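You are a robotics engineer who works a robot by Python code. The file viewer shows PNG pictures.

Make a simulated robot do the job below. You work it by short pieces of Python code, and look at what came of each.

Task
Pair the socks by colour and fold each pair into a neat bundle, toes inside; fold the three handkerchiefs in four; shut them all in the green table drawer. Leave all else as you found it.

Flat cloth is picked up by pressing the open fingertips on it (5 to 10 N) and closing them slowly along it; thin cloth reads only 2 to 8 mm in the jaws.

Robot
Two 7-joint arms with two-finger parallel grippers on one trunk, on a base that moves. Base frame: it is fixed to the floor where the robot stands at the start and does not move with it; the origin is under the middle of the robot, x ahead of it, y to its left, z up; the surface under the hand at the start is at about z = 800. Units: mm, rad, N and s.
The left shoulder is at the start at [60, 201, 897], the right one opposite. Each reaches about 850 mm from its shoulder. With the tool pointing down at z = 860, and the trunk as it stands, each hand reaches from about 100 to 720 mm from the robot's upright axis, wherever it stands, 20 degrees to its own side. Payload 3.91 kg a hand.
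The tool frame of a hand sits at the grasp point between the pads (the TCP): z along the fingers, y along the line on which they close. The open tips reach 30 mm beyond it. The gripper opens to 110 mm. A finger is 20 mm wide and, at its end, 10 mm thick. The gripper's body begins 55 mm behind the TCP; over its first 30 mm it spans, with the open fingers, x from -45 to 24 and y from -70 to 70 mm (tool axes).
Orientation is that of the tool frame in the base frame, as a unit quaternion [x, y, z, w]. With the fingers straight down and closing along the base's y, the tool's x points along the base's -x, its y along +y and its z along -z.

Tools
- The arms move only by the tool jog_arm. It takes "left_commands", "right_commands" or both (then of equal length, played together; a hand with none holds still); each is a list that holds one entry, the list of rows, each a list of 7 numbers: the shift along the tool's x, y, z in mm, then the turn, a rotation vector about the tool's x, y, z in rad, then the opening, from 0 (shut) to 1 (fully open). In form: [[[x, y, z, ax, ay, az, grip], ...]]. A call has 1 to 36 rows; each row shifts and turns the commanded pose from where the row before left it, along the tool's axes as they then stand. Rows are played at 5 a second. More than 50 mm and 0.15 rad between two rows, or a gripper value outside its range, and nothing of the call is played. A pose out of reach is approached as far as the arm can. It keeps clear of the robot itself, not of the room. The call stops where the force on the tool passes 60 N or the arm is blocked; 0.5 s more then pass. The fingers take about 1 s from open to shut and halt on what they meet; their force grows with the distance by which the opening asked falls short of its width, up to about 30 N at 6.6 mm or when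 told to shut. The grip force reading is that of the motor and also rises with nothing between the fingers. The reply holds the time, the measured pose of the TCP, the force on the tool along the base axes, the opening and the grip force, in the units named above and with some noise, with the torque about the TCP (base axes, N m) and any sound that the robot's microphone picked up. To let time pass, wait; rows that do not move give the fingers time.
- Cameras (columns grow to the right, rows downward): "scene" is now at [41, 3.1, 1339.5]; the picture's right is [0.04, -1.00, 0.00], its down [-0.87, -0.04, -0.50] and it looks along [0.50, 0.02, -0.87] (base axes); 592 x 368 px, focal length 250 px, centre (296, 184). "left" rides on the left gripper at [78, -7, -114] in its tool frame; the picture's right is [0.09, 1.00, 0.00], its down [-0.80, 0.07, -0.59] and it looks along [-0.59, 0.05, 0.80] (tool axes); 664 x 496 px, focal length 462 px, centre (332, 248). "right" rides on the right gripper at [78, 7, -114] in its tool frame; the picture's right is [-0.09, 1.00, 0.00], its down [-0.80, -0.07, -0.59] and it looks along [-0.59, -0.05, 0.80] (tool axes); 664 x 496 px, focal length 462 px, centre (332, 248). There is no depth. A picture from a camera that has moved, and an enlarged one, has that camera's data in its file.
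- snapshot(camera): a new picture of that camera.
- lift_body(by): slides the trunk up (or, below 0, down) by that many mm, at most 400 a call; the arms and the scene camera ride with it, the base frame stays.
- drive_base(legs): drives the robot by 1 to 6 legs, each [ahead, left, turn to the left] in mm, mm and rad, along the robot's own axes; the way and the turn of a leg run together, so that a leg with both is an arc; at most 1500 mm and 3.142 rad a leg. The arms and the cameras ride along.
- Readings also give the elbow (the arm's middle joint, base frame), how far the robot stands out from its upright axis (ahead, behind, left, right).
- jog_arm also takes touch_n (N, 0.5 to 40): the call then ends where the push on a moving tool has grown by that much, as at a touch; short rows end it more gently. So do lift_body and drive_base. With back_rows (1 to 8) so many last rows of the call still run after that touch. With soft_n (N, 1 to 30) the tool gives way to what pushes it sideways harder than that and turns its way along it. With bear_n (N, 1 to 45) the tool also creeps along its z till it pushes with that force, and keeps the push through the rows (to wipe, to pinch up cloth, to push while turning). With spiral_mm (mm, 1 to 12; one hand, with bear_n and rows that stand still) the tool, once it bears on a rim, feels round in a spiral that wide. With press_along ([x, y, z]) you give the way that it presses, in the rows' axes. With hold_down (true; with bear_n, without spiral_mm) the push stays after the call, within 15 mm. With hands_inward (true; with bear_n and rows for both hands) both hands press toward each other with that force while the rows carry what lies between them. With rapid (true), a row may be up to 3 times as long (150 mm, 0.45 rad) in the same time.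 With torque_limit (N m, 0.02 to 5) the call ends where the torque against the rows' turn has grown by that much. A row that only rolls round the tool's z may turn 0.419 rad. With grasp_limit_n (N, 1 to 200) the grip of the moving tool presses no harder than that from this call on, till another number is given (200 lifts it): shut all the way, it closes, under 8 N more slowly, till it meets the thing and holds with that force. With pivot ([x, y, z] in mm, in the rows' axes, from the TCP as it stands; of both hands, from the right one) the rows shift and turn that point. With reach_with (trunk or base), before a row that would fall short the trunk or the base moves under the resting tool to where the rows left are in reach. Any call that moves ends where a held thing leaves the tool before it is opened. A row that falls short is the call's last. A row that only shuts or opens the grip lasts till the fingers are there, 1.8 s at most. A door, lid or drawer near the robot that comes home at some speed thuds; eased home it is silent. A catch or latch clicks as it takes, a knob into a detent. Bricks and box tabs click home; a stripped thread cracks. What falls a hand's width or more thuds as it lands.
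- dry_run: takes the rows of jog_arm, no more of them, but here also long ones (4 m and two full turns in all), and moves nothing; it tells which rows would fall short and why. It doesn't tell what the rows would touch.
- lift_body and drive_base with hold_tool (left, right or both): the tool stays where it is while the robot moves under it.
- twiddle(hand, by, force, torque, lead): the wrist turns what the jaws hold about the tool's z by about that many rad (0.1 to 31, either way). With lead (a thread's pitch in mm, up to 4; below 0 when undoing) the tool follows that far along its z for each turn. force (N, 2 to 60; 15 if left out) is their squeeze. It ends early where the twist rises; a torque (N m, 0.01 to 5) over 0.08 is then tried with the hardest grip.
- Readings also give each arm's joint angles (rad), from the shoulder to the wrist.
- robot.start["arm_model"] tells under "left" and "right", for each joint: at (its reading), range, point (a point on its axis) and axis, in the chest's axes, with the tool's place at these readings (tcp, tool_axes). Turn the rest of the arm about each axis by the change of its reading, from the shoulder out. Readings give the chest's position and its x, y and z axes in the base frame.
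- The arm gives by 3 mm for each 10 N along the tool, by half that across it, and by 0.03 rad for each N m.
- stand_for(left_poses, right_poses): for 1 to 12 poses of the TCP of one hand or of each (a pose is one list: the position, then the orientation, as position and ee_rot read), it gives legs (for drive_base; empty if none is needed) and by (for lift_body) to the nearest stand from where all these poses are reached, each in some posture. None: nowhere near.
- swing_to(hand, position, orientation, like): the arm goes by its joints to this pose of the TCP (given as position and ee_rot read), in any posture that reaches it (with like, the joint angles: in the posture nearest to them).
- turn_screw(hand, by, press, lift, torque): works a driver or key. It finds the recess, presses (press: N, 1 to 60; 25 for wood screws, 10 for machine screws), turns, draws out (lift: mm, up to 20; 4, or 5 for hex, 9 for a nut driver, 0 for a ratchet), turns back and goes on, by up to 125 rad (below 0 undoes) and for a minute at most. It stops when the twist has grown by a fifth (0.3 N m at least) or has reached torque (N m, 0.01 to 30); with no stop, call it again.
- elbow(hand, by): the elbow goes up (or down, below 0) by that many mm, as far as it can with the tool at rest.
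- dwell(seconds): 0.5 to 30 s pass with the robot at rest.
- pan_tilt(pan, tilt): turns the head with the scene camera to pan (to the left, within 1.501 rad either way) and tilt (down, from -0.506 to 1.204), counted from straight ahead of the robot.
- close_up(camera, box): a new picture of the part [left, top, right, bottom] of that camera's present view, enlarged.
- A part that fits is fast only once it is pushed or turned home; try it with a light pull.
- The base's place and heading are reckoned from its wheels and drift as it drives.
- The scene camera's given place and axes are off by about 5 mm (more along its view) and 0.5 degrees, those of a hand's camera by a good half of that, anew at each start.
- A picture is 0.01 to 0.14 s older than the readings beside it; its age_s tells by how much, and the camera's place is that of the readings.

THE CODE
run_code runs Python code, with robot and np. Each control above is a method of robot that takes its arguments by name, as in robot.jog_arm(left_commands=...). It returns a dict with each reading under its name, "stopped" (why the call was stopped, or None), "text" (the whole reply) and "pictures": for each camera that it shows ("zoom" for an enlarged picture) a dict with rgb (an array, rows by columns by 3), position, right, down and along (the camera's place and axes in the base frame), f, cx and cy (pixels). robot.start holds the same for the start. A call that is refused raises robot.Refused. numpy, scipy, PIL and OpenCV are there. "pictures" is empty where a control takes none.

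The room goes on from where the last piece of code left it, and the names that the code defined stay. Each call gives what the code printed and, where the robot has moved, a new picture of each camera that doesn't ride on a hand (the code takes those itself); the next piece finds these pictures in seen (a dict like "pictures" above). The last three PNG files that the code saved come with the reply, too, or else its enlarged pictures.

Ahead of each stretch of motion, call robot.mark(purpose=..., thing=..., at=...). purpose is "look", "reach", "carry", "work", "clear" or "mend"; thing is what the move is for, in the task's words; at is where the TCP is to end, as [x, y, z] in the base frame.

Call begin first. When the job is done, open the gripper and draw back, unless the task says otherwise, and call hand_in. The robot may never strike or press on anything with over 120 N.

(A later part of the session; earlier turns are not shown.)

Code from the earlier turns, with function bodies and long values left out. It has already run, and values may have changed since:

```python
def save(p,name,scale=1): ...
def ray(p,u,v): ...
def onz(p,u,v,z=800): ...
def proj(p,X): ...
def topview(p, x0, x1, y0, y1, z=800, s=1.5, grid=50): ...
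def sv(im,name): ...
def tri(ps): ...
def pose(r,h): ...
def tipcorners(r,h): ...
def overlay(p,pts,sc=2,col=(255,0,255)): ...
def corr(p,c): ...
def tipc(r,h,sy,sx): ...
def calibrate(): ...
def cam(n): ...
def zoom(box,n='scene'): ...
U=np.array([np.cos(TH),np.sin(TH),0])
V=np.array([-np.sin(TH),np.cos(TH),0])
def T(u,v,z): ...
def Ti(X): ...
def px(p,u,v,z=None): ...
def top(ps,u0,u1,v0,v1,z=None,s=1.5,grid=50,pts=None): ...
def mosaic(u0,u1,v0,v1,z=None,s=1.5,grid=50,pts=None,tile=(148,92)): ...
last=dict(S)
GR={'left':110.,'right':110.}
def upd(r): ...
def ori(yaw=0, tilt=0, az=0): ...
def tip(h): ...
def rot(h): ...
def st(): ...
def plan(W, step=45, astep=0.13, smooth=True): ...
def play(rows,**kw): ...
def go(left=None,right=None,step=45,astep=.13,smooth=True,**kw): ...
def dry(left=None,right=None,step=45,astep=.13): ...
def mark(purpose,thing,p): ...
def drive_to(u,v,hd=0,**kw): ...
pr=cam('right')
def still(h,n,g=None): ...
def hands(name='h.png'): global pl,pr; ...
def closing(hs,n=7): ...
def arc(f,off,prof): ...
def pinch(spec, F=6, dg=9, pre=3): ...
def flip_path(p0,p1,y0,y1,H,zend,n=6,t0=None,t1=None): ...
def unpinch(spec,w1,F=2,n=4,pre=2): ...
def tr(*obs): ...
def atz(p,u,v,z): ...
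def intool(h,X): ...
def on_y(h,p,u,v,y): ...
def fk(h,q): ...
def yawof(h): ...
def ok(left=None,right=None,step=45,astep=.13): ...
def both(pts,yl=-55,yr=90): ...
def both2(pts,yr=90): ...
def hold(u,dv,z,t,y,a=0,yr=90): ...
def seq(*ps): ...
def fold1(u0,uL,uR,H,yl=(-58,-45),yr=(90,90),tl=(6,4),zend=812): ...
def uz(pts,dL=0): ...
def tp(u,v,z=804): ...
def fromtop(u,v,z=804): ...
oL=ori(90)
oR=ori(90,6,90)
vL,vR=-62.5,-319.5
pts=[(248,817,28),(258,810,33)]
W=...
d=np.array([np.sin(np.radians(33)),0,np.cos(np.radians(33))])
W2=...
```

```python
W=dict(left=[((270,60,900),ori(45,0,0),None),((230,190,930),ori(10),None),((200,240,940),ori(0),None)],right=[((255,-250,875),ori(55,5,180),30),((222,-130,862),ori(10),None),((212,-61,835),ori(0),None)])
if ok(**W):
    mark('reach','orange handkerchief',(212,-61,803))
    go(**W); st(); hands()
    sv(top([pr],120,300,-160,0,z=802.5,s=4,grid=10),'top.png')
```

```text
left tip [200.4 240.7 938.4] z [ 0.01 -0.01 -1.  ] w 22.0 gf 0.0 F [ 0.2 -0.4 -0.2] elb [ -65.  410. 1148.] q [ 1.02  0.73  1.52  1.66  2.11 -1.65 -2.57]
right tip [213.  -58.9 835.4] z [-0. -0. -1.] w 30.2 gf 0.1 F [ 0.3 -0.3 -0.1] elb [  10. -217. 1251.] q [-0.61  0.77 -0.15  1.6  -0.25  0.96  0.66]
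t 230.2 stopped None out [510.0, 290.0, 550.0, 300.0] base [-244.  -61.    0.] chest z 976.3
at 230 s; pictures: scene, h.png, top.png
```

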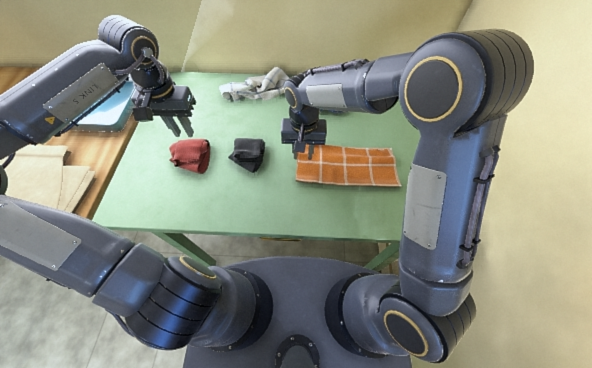

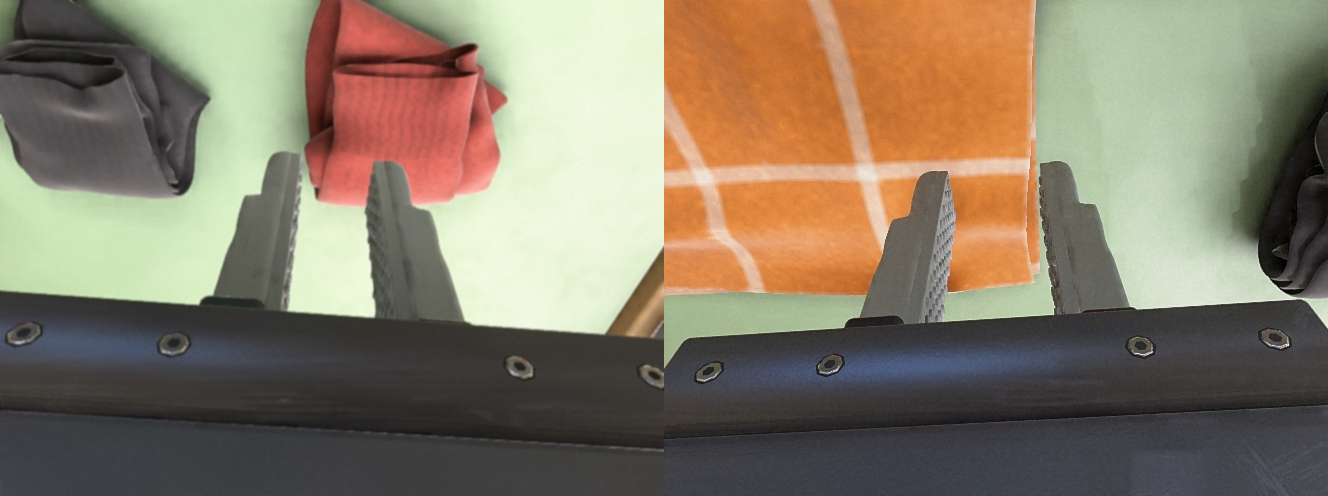

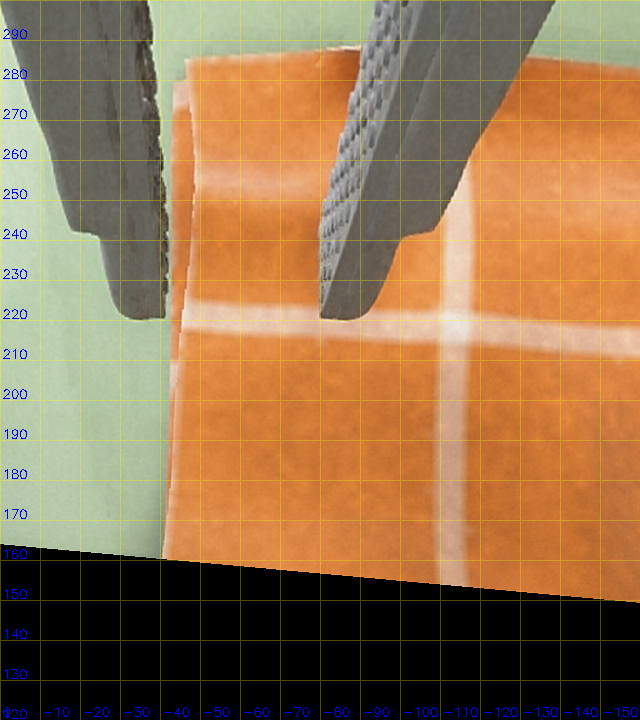

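```python
def pinch(spec,F=6,dg=9,pre=3):
    n=int(max(np.ceil((GR[h]-14)/dg) for h in spec)); rows={}
    for h,s in spec.items():
        gs=np.r_[np.linspace(GR[h],14,n+1)[1:],0]; prev=GR[h]; rr=still(h,pre)
        for g in gs:
            gg=max(g,4); rr.append([0,float(s*(prev-gg)/2) if s else 0.,0,0,0,0,float(g/110)]); prev=gg
        rows[h]=rr+still(h,2,0)
    return play(rows,bear_n=F)
go(right=[((212,-64,815),None,None),((212,-64,802.3),None,None)],step=20)
mark('work','orange handkerchief',(212,-300,810))
pinch({'right':-1},dg=6,F=7); st(); hands('h0.png')
go(right=[((212,-92,828),None,None),((212,-125,858),None,None)],step=18); st(); hands()
z=zoom([280,120,420,207]); save(z,'z1.png',2)
```

```text
left tip [199.7 241.2 938.5] z [ 0.01 -0.01 -1.  ] w 22.0 gf 0.1 F [-0.1 -0.3 -0.1] elb [ -65.  410. 1148.] q [ 1.03  0.73  1.52  1.66  2.11 -1.65 -2.57]
right tip [212.7 -75.5 802. ] z [ 0.01  0.   -1.  ] w 8.5 gf 19.1 F [0.5 2.1 7.4] elb [  21. -218. 1243.] q [-0.57  0.8  -0.16  1.66 -0.26  0.85  0.64]
t 233.3 stopped None out [510.0, 290.0, 550.0, 300.0] base [-244.  -61.    0.] chest z 976.4
left tip [199.8 240.9 938.5] z [ 0.01 -0.01 -1.  ] w 22.0 gf 0.2 F [ 0.1 -0.2 -0.1] elb [ -65.  410. 1148.] q [ 1.03  0.73  1.52  1.66  2.11 -1.65 -2.57]
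right tip [ 212.1 -127.   855.2] z [ 0.  0. -1.] w 1.6 gf 30.1 F [ 0.1  0.  -0.2] elb [ -11. -261. 1267.] q [-0.52  0.63 -0.17  1.7  -0.27  0.97  0.55]
t 234.7 stopped None out [510.0, 290.0, 550.0, 300.0] base [-244.  -61.    0.] chest z 976.3
at 235 s; pictures: scene, h0.png, h.png, z1.png
```

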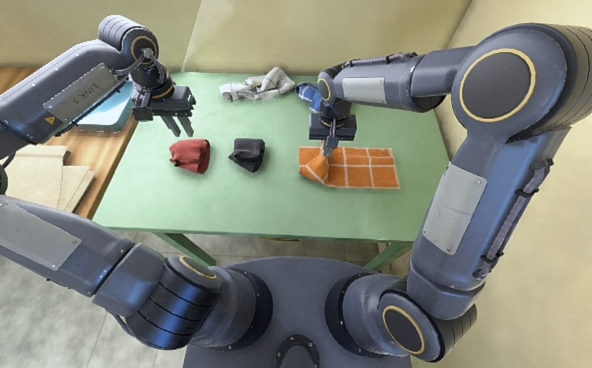

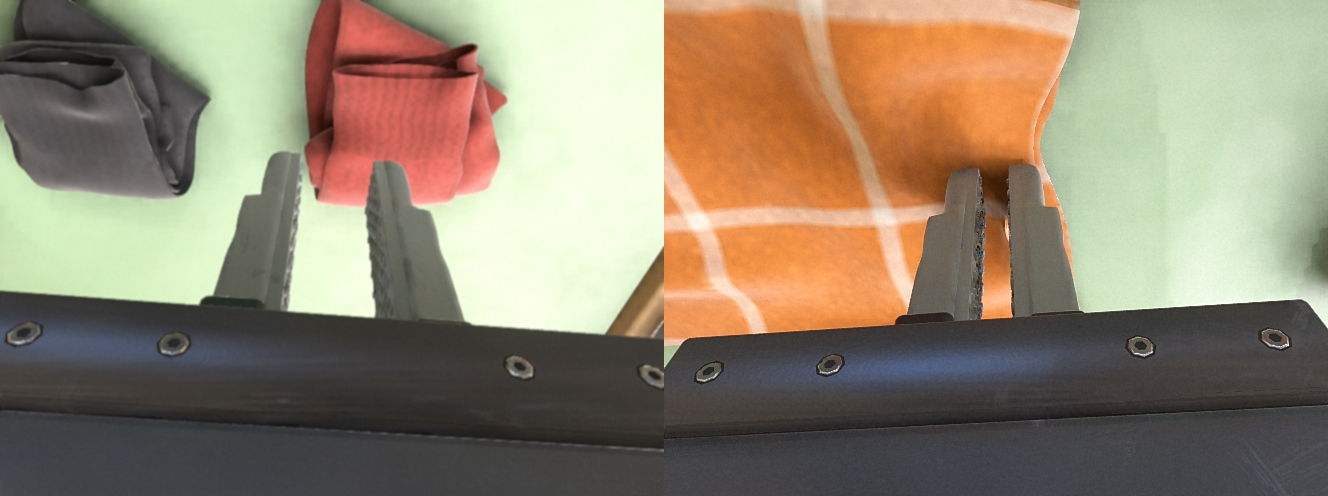

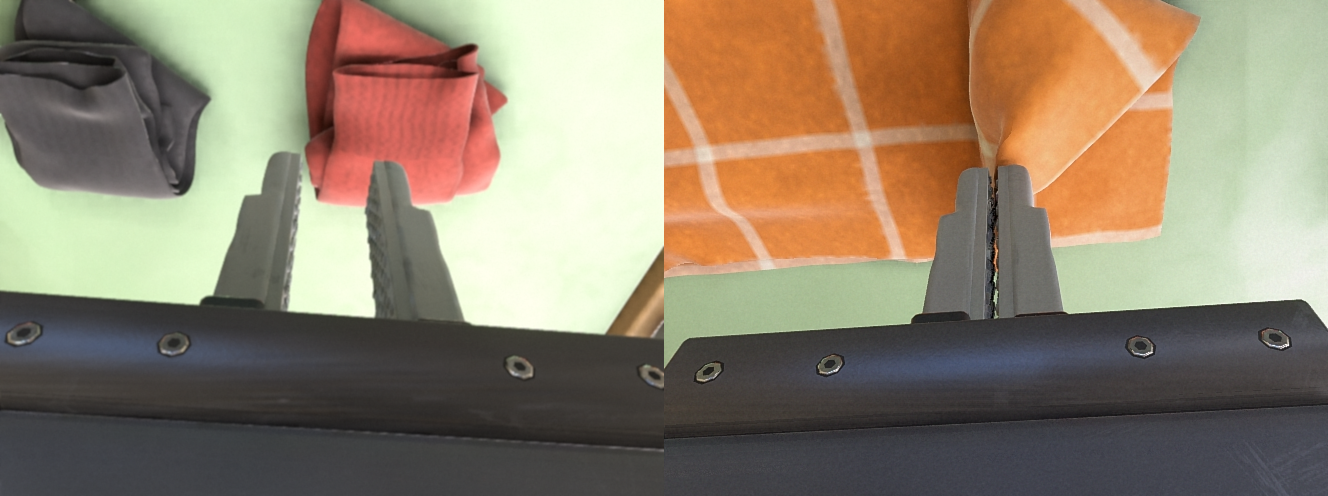

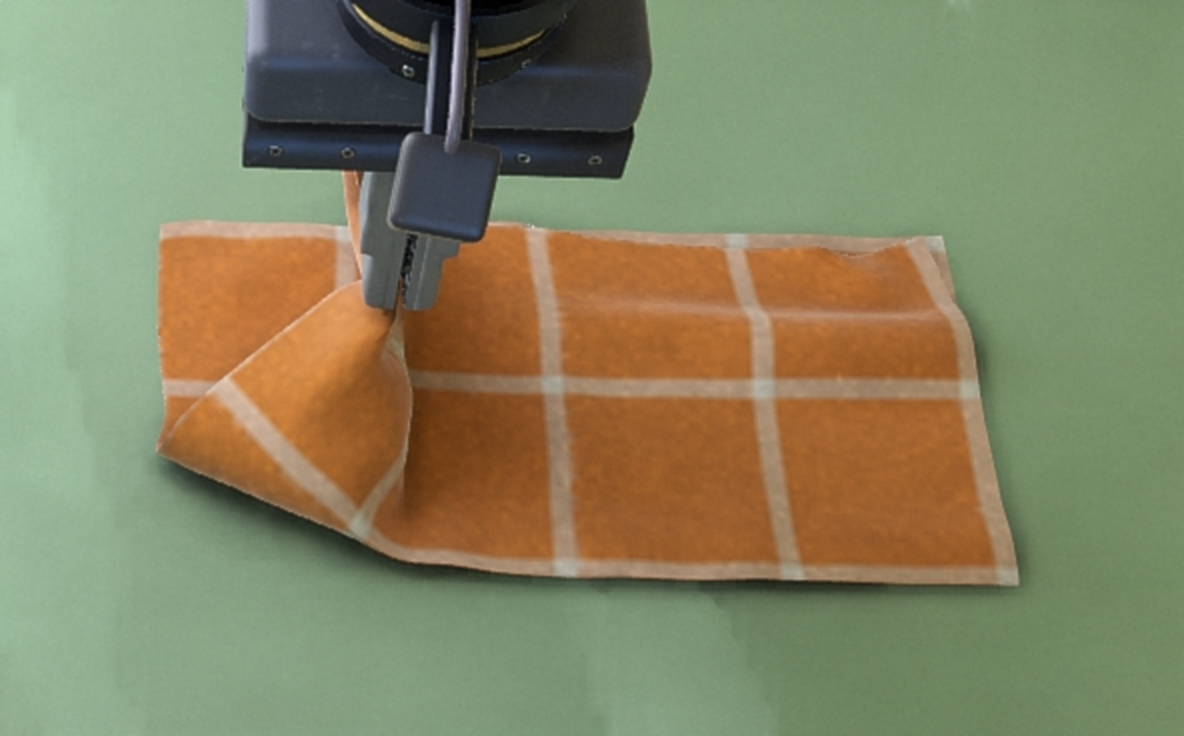

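```python
mark('mend','orange handkerchief',(212,-62,806))
go(right=[((212,-95,836),None,None),((212,-72,815),None,None),((212,-63,805),None,None)],step=15); hands('h0.png')
go(right=[((212,-58,806),None,18,2),((212,-52,812),None,24,1),((212,-60,845),None,40),((205,-188,845),None,84)]); st(); hands()
sv(mosaic(80,330,-400,20,s=2.6,z=803),'top.png')
```

```text
left tip [199.8 240.7 938.6] z [ 0.01 -0.01 -1.  ] w 22.0 gf 0.1 F [ 0.2 -0.2 -0.3] elb [ -65.  410. 1148.] q [ 1.03  0.73  1.52  1.66  2.11 -1.65 -2.57]
right tip [ 205.  -188.8  844.3] z [-0.  0. -1.] w 84.5 gf 0.1 F [ 0.3  0.2 -0.2] elb [ -21. -292. 1271.] q [-0.41  0.55 -0.2   1.79 -0.29  0.91  0.43]
t 238.6 stopped None out [500.0, 290.0, 550.0, 290.0] base [-244.  -61.    0.] chest z 976.3
at 239 s; pictures: scene, h0.png, h.png, top.png
```

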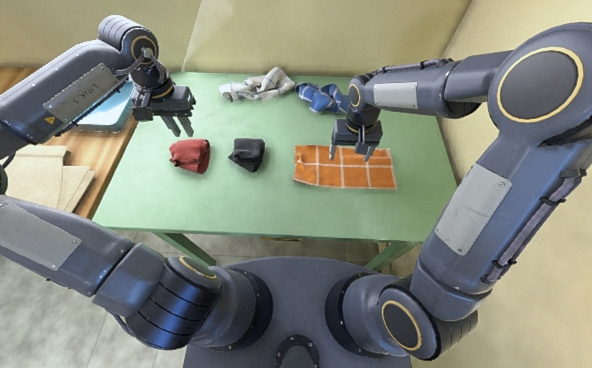

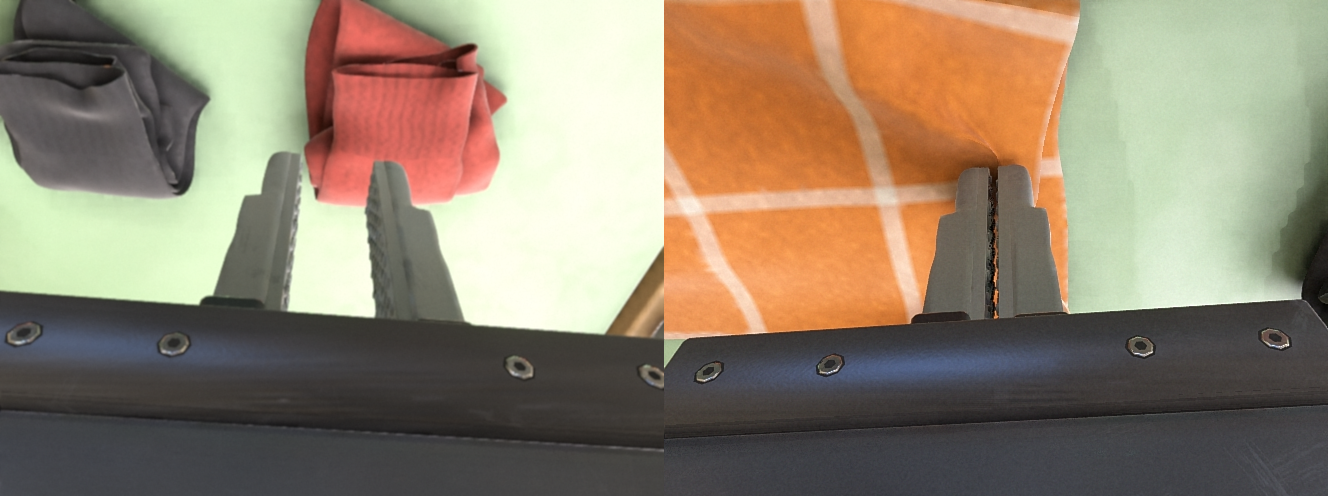

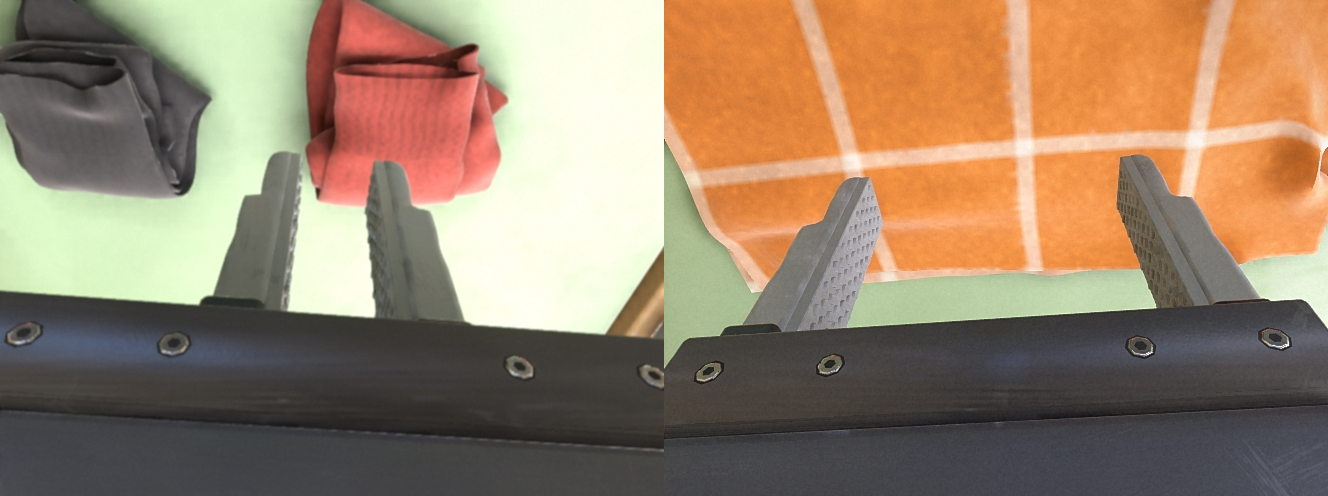

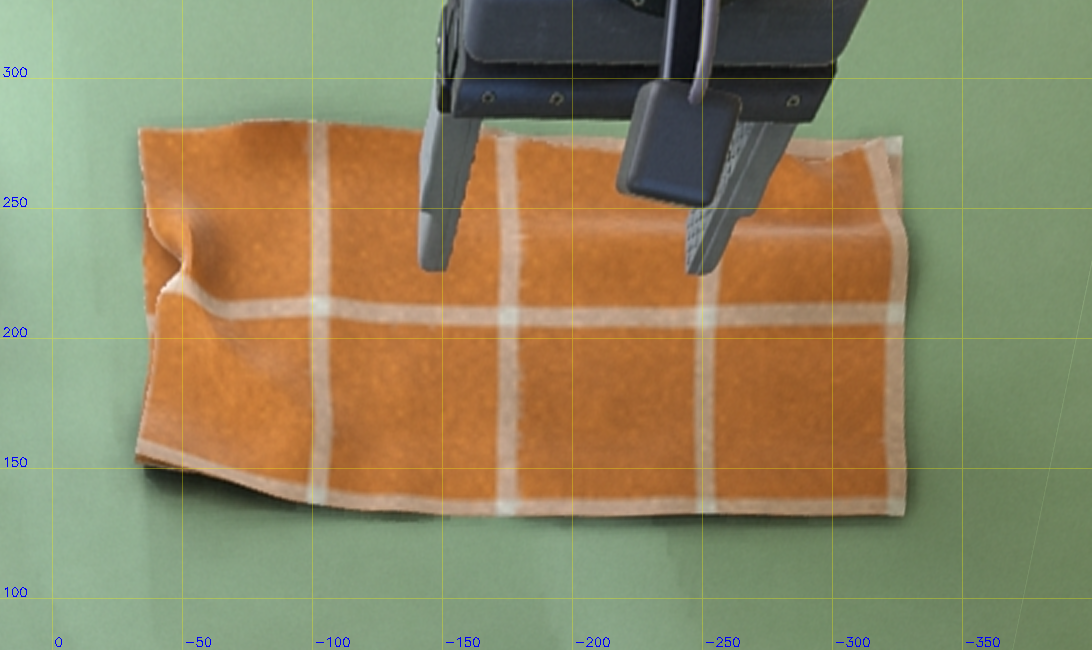

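```python
mark('work','orange handkerchief',(203,-181,803))
go(right=[((203,-181,815),None,None),((203,-181,802.3),None,None)],step=25)
def pinch_mid(h,F=7,dg=9):
    n=int(np.ceil((GR[h]-14)/dg)); gs=np.r_[np.linspace(GR[h],14,n+1)[1:],0,0]
    rr=still(h,3)+[[0,0.02*(-1)**i,0,0,0,0,float(g/110)] for i,g in enumerate(gs)]
    return play({h:rr},bear_n=F)
pinch_mid('right'); st(); hands()
z=zoom([290,120,410,200]); save(z,'z1.png',2)
```

```text
left tip [199.8 241.  938.6] z [ 0.01 -0.01 -1.  ] w 22.0 gf 0.1 F [ 0.3 -0.4 -0.1] elb [ -65.  410. 1148.] q [ 1.03  0.73  1.52  1.66  2.11 -1.65 -2.57]
right tip [ 203.8 -180.3  801.7] z [ 0.01  0.   -1.  ] w 4.4 gf 8.6 F [ 0.9 -0.1  8.6] elb [   3. -279. 1258.] q [-0.4   0.64 -0.21  1.83 -0.31  0.78  0.46]
t 250.1 stopped None out [500.0, 290.0, 550.0, 290.0] base [-244.  -61.    0.] chest z 976.4
at 250 s; pictures: scene, h.png, z1.png
```

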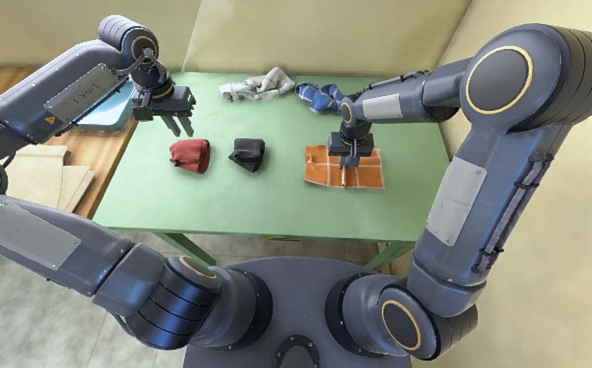

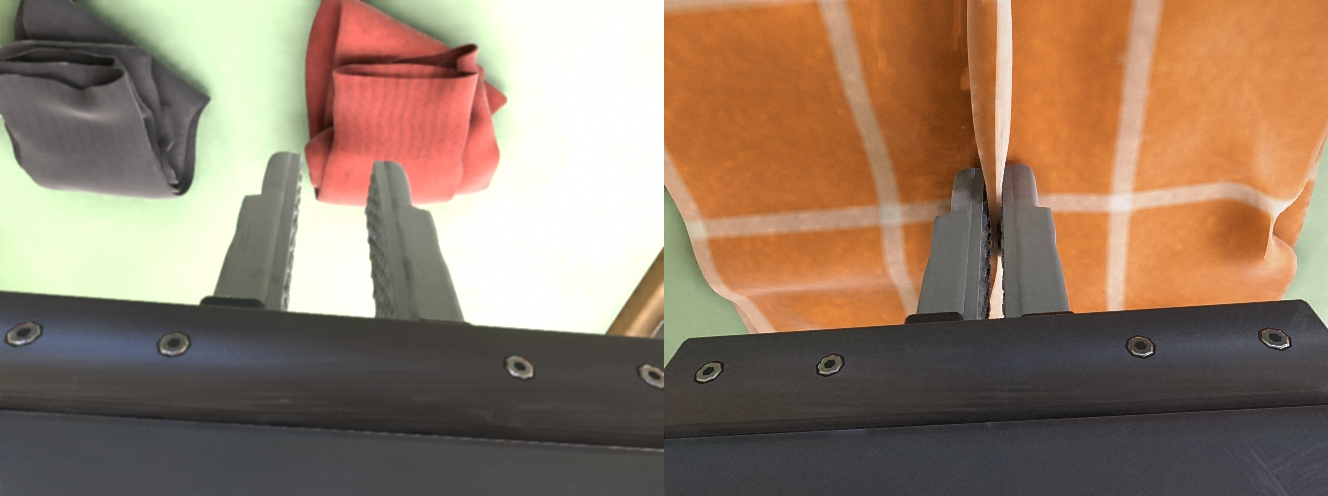

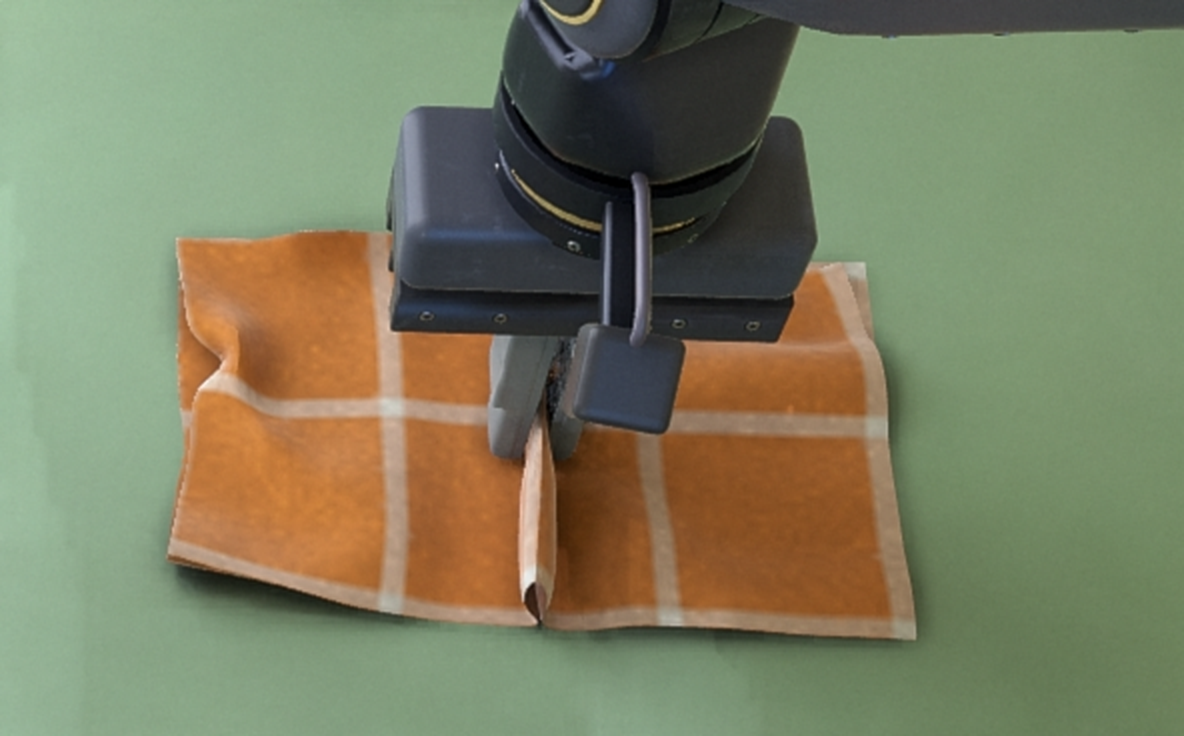

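```python
mark('carry','orange handkerchief',(60,-395,815))
go(right=[((203,-181,870),None,None),((200,-195,935),ori(-10),None)],step=25); st(); hands()
z=zoom([290,100,440,200]); save(z,'z1.png',2)
```

```text
left tip [199.9 240.8 938.6] z [ 0.01 -0.01 -1.  ] w 22.0 gf 0.0 F [ 0.3 -0.4  0. ] elb [ -65.  410. 1148.] q [ 1.03  0.73  1.52  1.66  2.11 -1.65 -2.57]
right tip [ 200.5 -194.8  932. ] z [-0.01  0.   -1.  ] w 4.2 gf 7.6 F [ 0.   0.1 -0.5] elb [ -65. -307. 1290.] q [-0.49  0.41 -0.23  1.68 -0.27  1.18  0.58]
t 251.9 stopped None out [490.0, 290.0, 550.0, 310.0] base [-244.  -61.    0.] chest z 976.3
at 253 s; pictures: scene, h.png, z1.png
```

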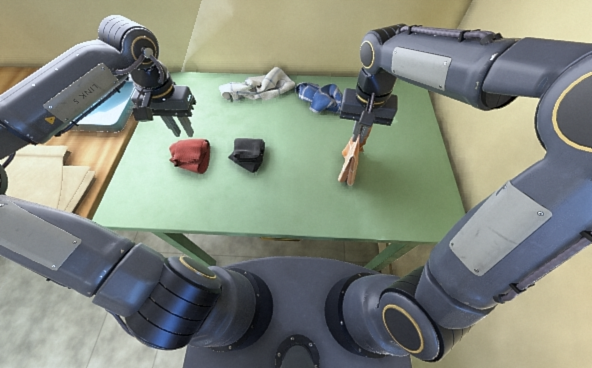

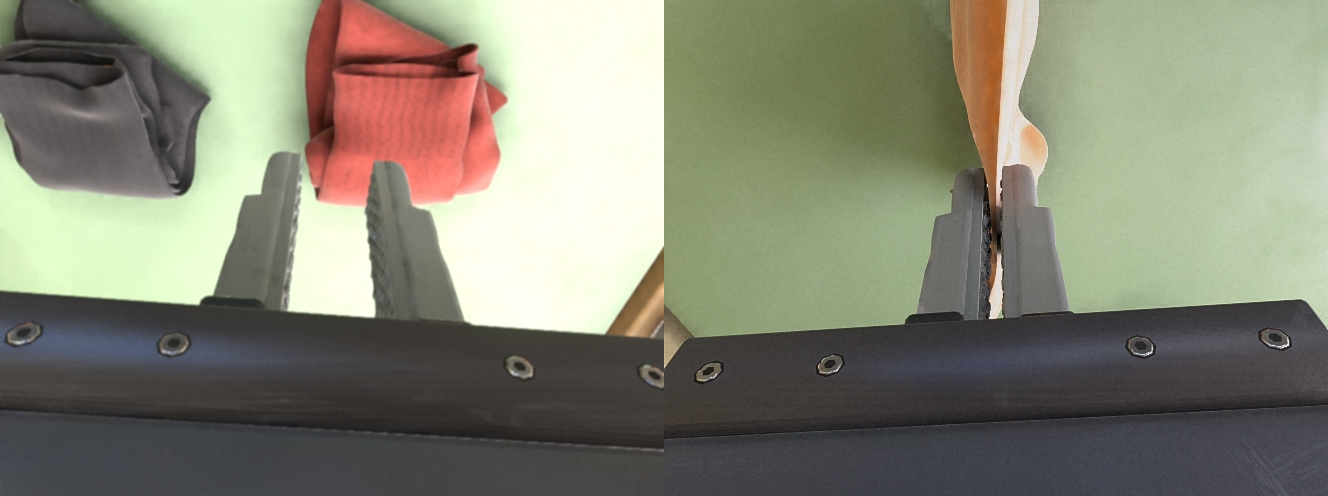

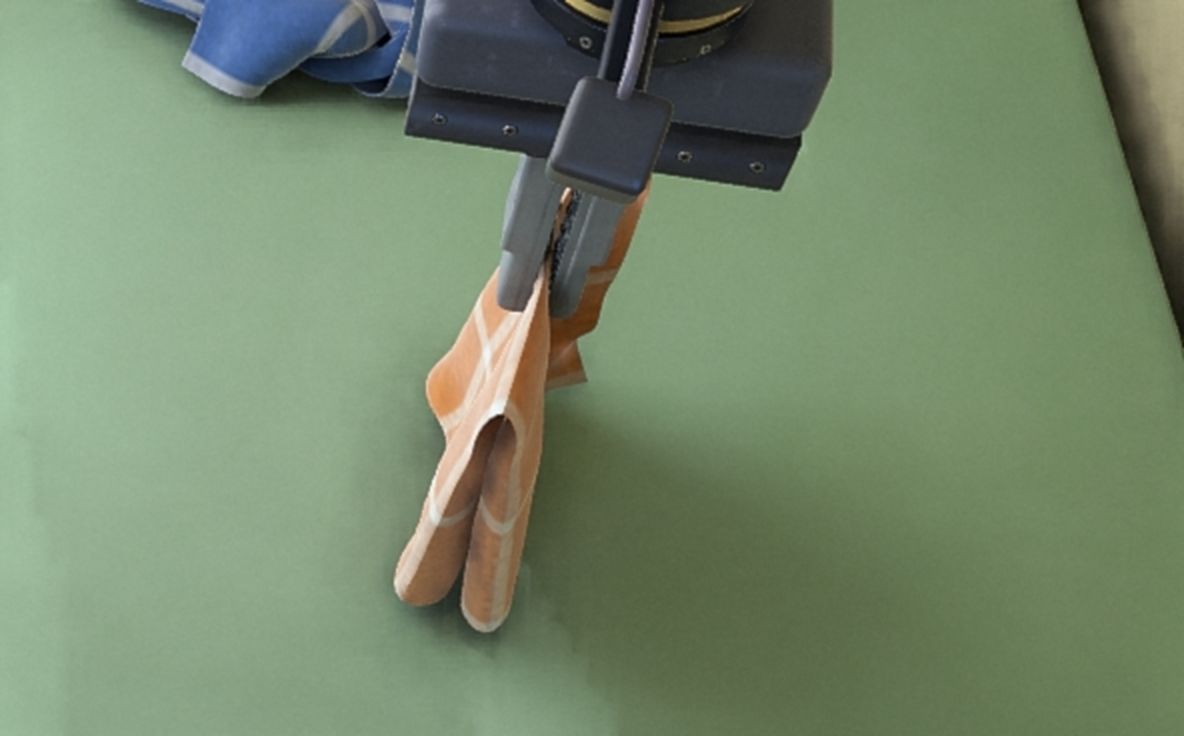

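```python
zc=zoom([400,0,500,95]); save(zc,'z2.png',1.5)
sc=cam('scene')
for uv in[(429,78),(450,41),(470,5)]:
    o,d=ray(sc,*uv); a=Ti(o); b=Ti(o+d)-a; print([(a+b*(u-a[0])/b[0]).round() for u in(625,640)])
def lay(u0,v,sg,yaw,Lh=105,z0=800):
    # bottom edge lands at u0, hand travels along sg*u
    az=180 if sg>0 else 0
    pts=[(8,Lh+16,5),(24,Lh+2,12),(52,Lh*.87,26),(80,Lh*.63,42),(100,28,55)]
    return [((u0+sg*d*Lh/105,v,z0+h),ori(yaw,t,az),None) for d,h,t in pts]
W=[((130,-300,940),ori(-55),None)]+lay(18,-380,1,-90)
if ok(right=W):
    go(right=W[:2],step=30); st()
    if last['stands out'][3]<432:
        go(right=W[2:],step=16,astep=.1); st(); hands(); z=zoom([350,130,490,245]); save(z,'z1.png',2)
```

```text
[array([ 625., -533.,  794.]), array([ 640., -542.,  783.])]
[array([ 625., -537.,  936.]), array([ 640., -546.,  927.])]
[array([ 625., -538., 1043.]), array([ 640., -547., 1036.])]
left tip [200.  240.4 938.6] z [ 0.01 -0.01 -1.  ] w 22.0 gf 0.0 F [0.3 0.  0.2] elb [ -65.  410. 1147.] q [ 1.02  0.73  1.52  1.66  2.11 -1.65 -2.57]
right tip [  25.9 -380.9  921.6] z [-0.09 -0.01 -1.  ] w 4.1 gf 6.6 F [ 0.  -0.2 -0.8] elb [-239. -393. 1282.] q [-0.36 -0.18 -0.5   2.13 -0.48  1.25  1.62]
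t 256.6 stopped None out [490.0, 290.0, 550.0, 400.0] base [-244.  -61.    0.] chest z 976.4
left tip [200.  240.5 938.6] z [ 0.01 -0.01 -1.  ] w 22.0 gf 0.1 F [ 0.3 -0.4 -0.1] elb [ -66.  410. 1148.] q [ 1.03  0.73  1.52  1.66  2.12 -1.65 -2.57]
right tip [ 118.5 -379.2  827.8] z [-0.82  0.   -0.58] w 3.8 gf 7.2 F [-2.1 -1.4 -1.3] elb [  88. -308. 1173.] q [-0.08  0.94 -0.54  1.36 -0.14  1.76  1.33]
t 259.5 stopped None out [610.0, 290.0, 550.0, 360.0] base [-244.  -61.    0.] chest z 976.5
at 259 s; pictures: scene, z2.png, h.png, z1.png
```

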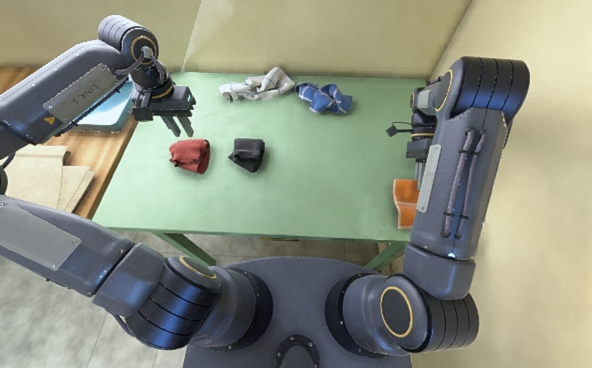

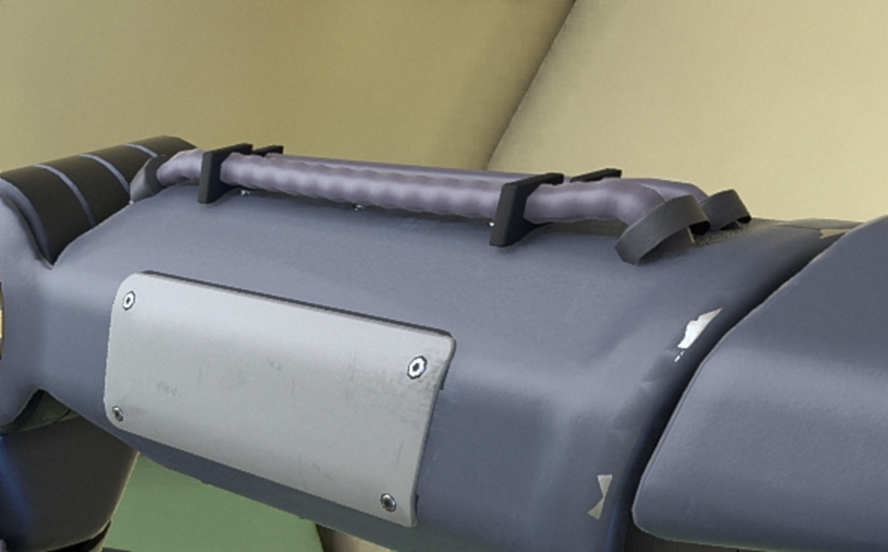

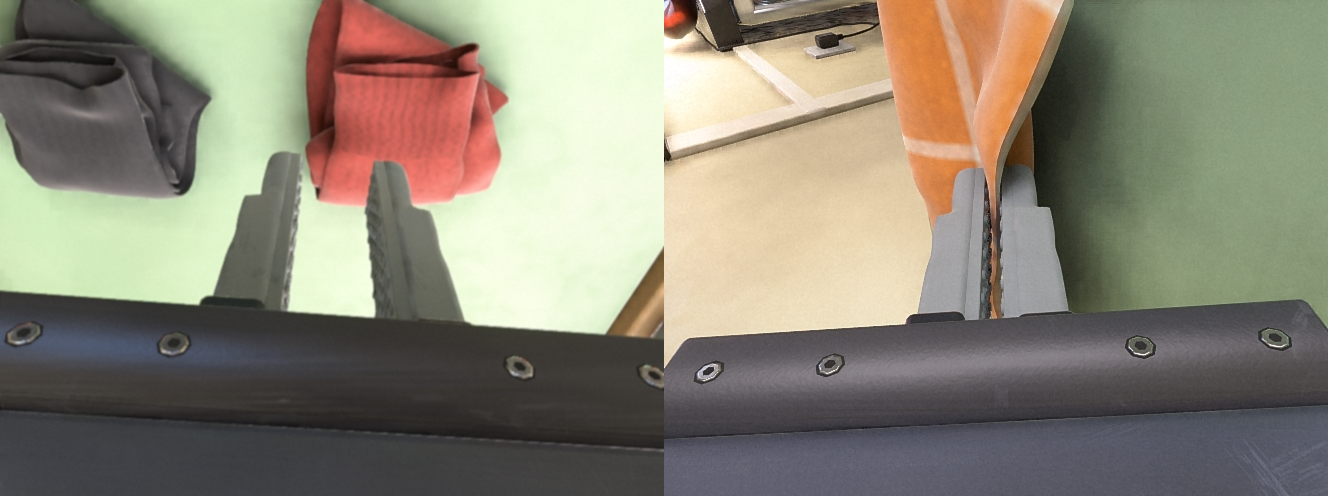

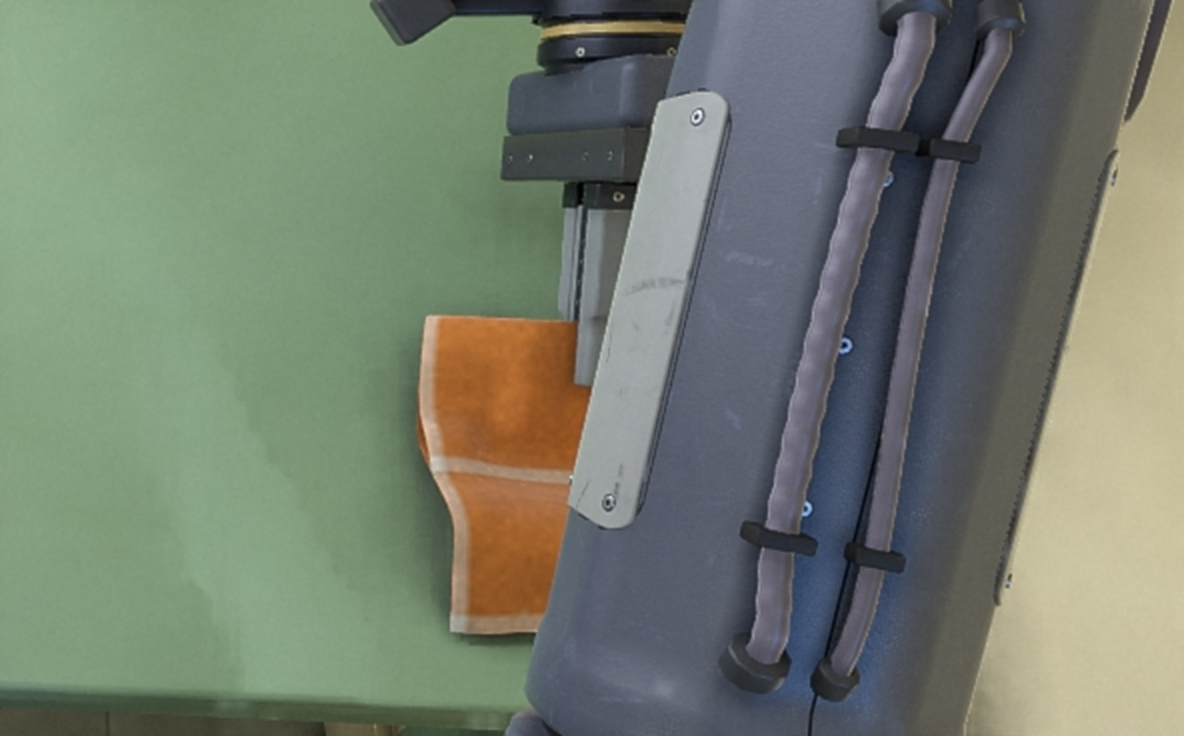

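```python
t=tip('right'); zt=rot('right').apply([0,0,1]); zt=np.array([zt@U,zt@V,zt[2]])
mark('clear','orange handkerchief',t-60*zt)
W=[(t+[3,0,0],None,22,2),(t+[55,0,22],None,None,4),((240,-350,900),ori(-70,20,180),None),((310,-280,930),ori(-30,5,0),30)]
if ok(right=W):
    go(right=W,step=40); st(); hands()
    sv(mosaic(-20,220,-510,-260,s=3,z=808),'top.png')
```

```text
left tip [199.9 240.6 938.5] z [ 0.01 -0.01 -1.  ] w 22.0 gf 0.1 F [ 0.3 -0.2  0.1] elb [ -66.  410. 1148.] q [ 1.03  0.73  1.52  1.66  2.11 -1.65 -2.57]
right tip [ 310.  -279.9  930.7] z [ 0.09  0.   -1.  ] w 31.0 gf 0.1 F [ 0.1 -0.1 -0.4] elb [  -8. -316. 1260.] q [-0.26  0.56 -0.24  1.35 -0.24  1.18  0.65]
t 264.2 stopped None out [590.0, 290.0, 550.0, 320.0] base [-244.  -61.    0.] chest z 976.4
at 264 s; pictures: scene, h.png, top.png
```

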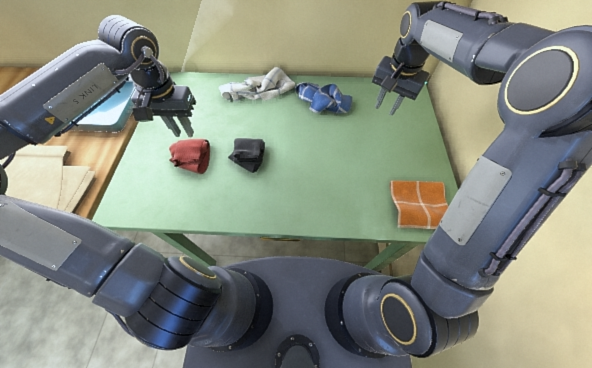

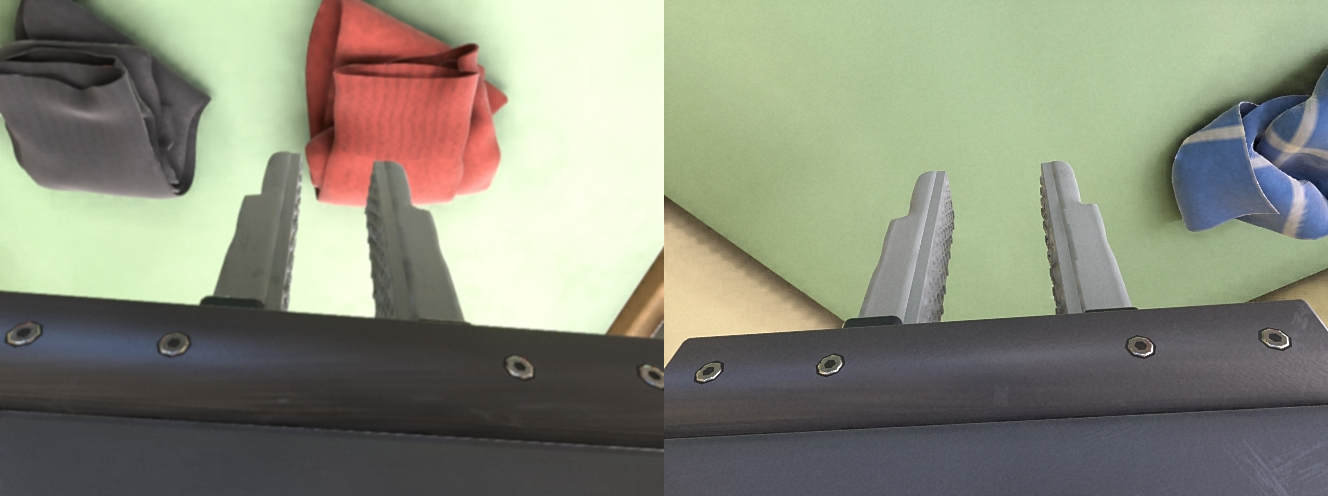

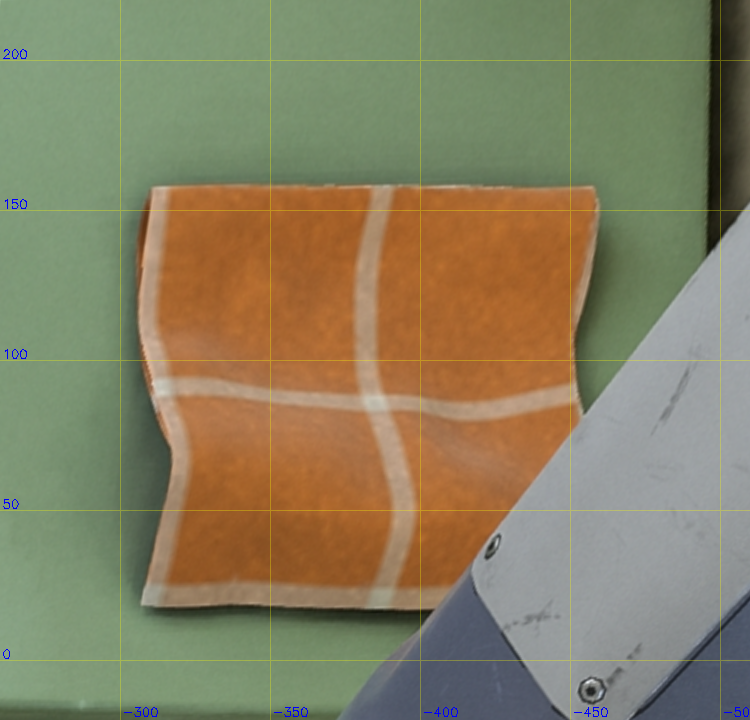

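```python
zB=zoom([285,72,365,122]); save(zB,'z1.png',2)
zr=zoom([480,60,664,260],'right'); save(zr,'z2.png',1.6); print(zr['rgb'].shape)
```

```text
(496, 664, 3)
at 264 s; pictures: z1.png, z2.png
```

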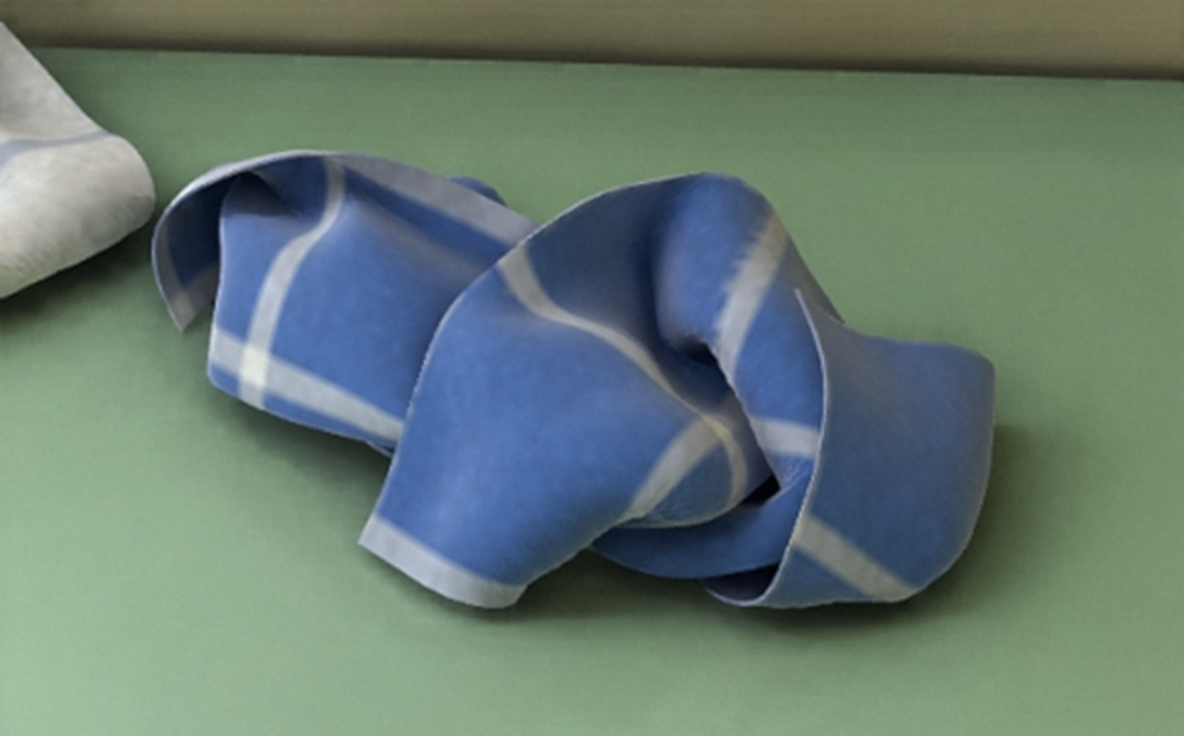

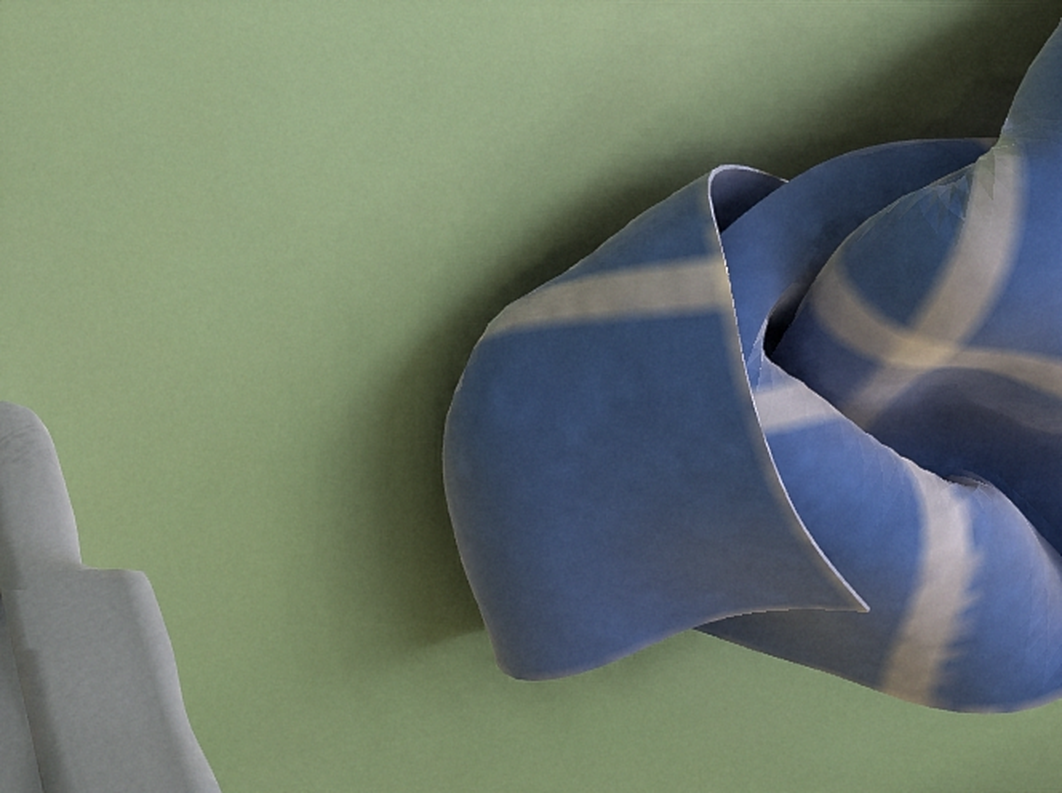

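```python
k=1.6
print('corner',tr((zB,798/2,289/2),(zr,869/k,610/k)))
print('stripe end',tr((zB,798/2,528/2),(zr,728/k,284/k)))
print('edge2 fold',tr((zB,992/2,362/2),(zr,512/k,678/k)))
print('body stripe',tr((zB,740/2,300/2),(zr,945/k,570/k)))
def epi(p1,uv1,p2,zs,k2=2):
    for zz in zs:
        X=onz(p1,*uv1,zz); print('  ',Ti(X).round(),(proj(p2,X)*k2).round())
print('edge2 a'); epi(zr,(760/k,613/k),zB,range(820,865,6))
print('edge1 a'); epi(zr,(790/k,505/k),zB,range(820,865,6))
```

```text
corner (array([ 485.1, -177. ,  839.5]), [array([0., 1.]), array([1.1, 1.4])])
stripe end (array([ 424.6, -175.9,  824.7]), [array([0.1, 0.4]), array([0.7, 0.4])])
edge2 fold (array([ 491. , -227.4,  813.1]), [array([0.6, 3.1]), array([3.8, 3.5])])
body stripe (array([ 487.4, -164.3,  835.4]), [array([-0. , -1.3]), array([-1.4, -1.8])])
edge2 a
   [ 495. -188.  820.] [830. 330.]
   [ 488. -189.  826.] [841. 329.]
   [ 482. -190.  832.] [851. 327.]
   [ 476. -191.  838.] [862. 326.]
   [ 469. -192.  844.] [873. 324.]
   [ 463. -194.  850.] [884. 322.]
   [ 457. -195.  856.] [896. 321.]
   [ 450. -196.  862.] [907. 319.]
edge1 a
   [ 475. -178.  820.] [791. 389.]
   [ 469. -179.  826.] [802. 386.]
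   [ 463. -180.  832.] [814. 384.]
   [ 457. -182.  838.] [825. 381.]
   [ 451. -183.  844.] [837. 378.]
   [ 446. -185.  850.] [849. 376.]
   [ 440. -186.  856.] [861. 373.]
   [ 434. -187.  862.] [873. 370.]
at 264 s; pictures: none, as the robot has not moved
```

```python
oR=ori(0,22,0); zt=np.array([np.sin(np.radians(22)),0,-np.cos(np.radians(22))]); pA=np.array([482,-182,828.])
W=[((420,-210,915),ori(-8,17,0),28),(pA-42*zt,oR,None)]
if ok(right=W+[(pA,None,None)]):
    mark('reach','blue handkerchief',pA)
    go(right=W,step=35); hands('h0.png')
    print(on_y('right',pr,*proj(pr,T(485,-177,839.5)),0).round(), proj(pr,T(485,-177,839.5)))
    go(right=[(pA,None,None)],step=16); st(); hands()
    zr=zoom([230,100,430,250],'right'); save(zr,'z2.png',1.5)
```

```text
[-167.    0.  379.] [344.06981018 168.23592943]
left tip [199.9 240.9 938.5] z [ 0.01 -0.01 -1.  ] w 22.0 gf 0.0 F [ 0.3 -0.4  0. ] elb [ -66.  410. 1148.] q [ 1.03  0.73  1.52  1.67  2.12 -1.65 -2.57]
right tip [ 482.4 -182.8  827.6] z [ 0.37  0.   -0.93] w 27.8 gf 0.0 F [ 0.2 -0.2 -0.4] elb [ 106. -254. 1150.] q [-0.22  1.08 -0.14  0.9  -0.35  0.86  0.3 ]
t 267.1 stopped None out [740.0, 290.0, 550.0, 290.0] base [-244.  -61.    0.] chest z 976.5
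at 267 s; pictures: scene, h0.png, h.png, z2.png
```

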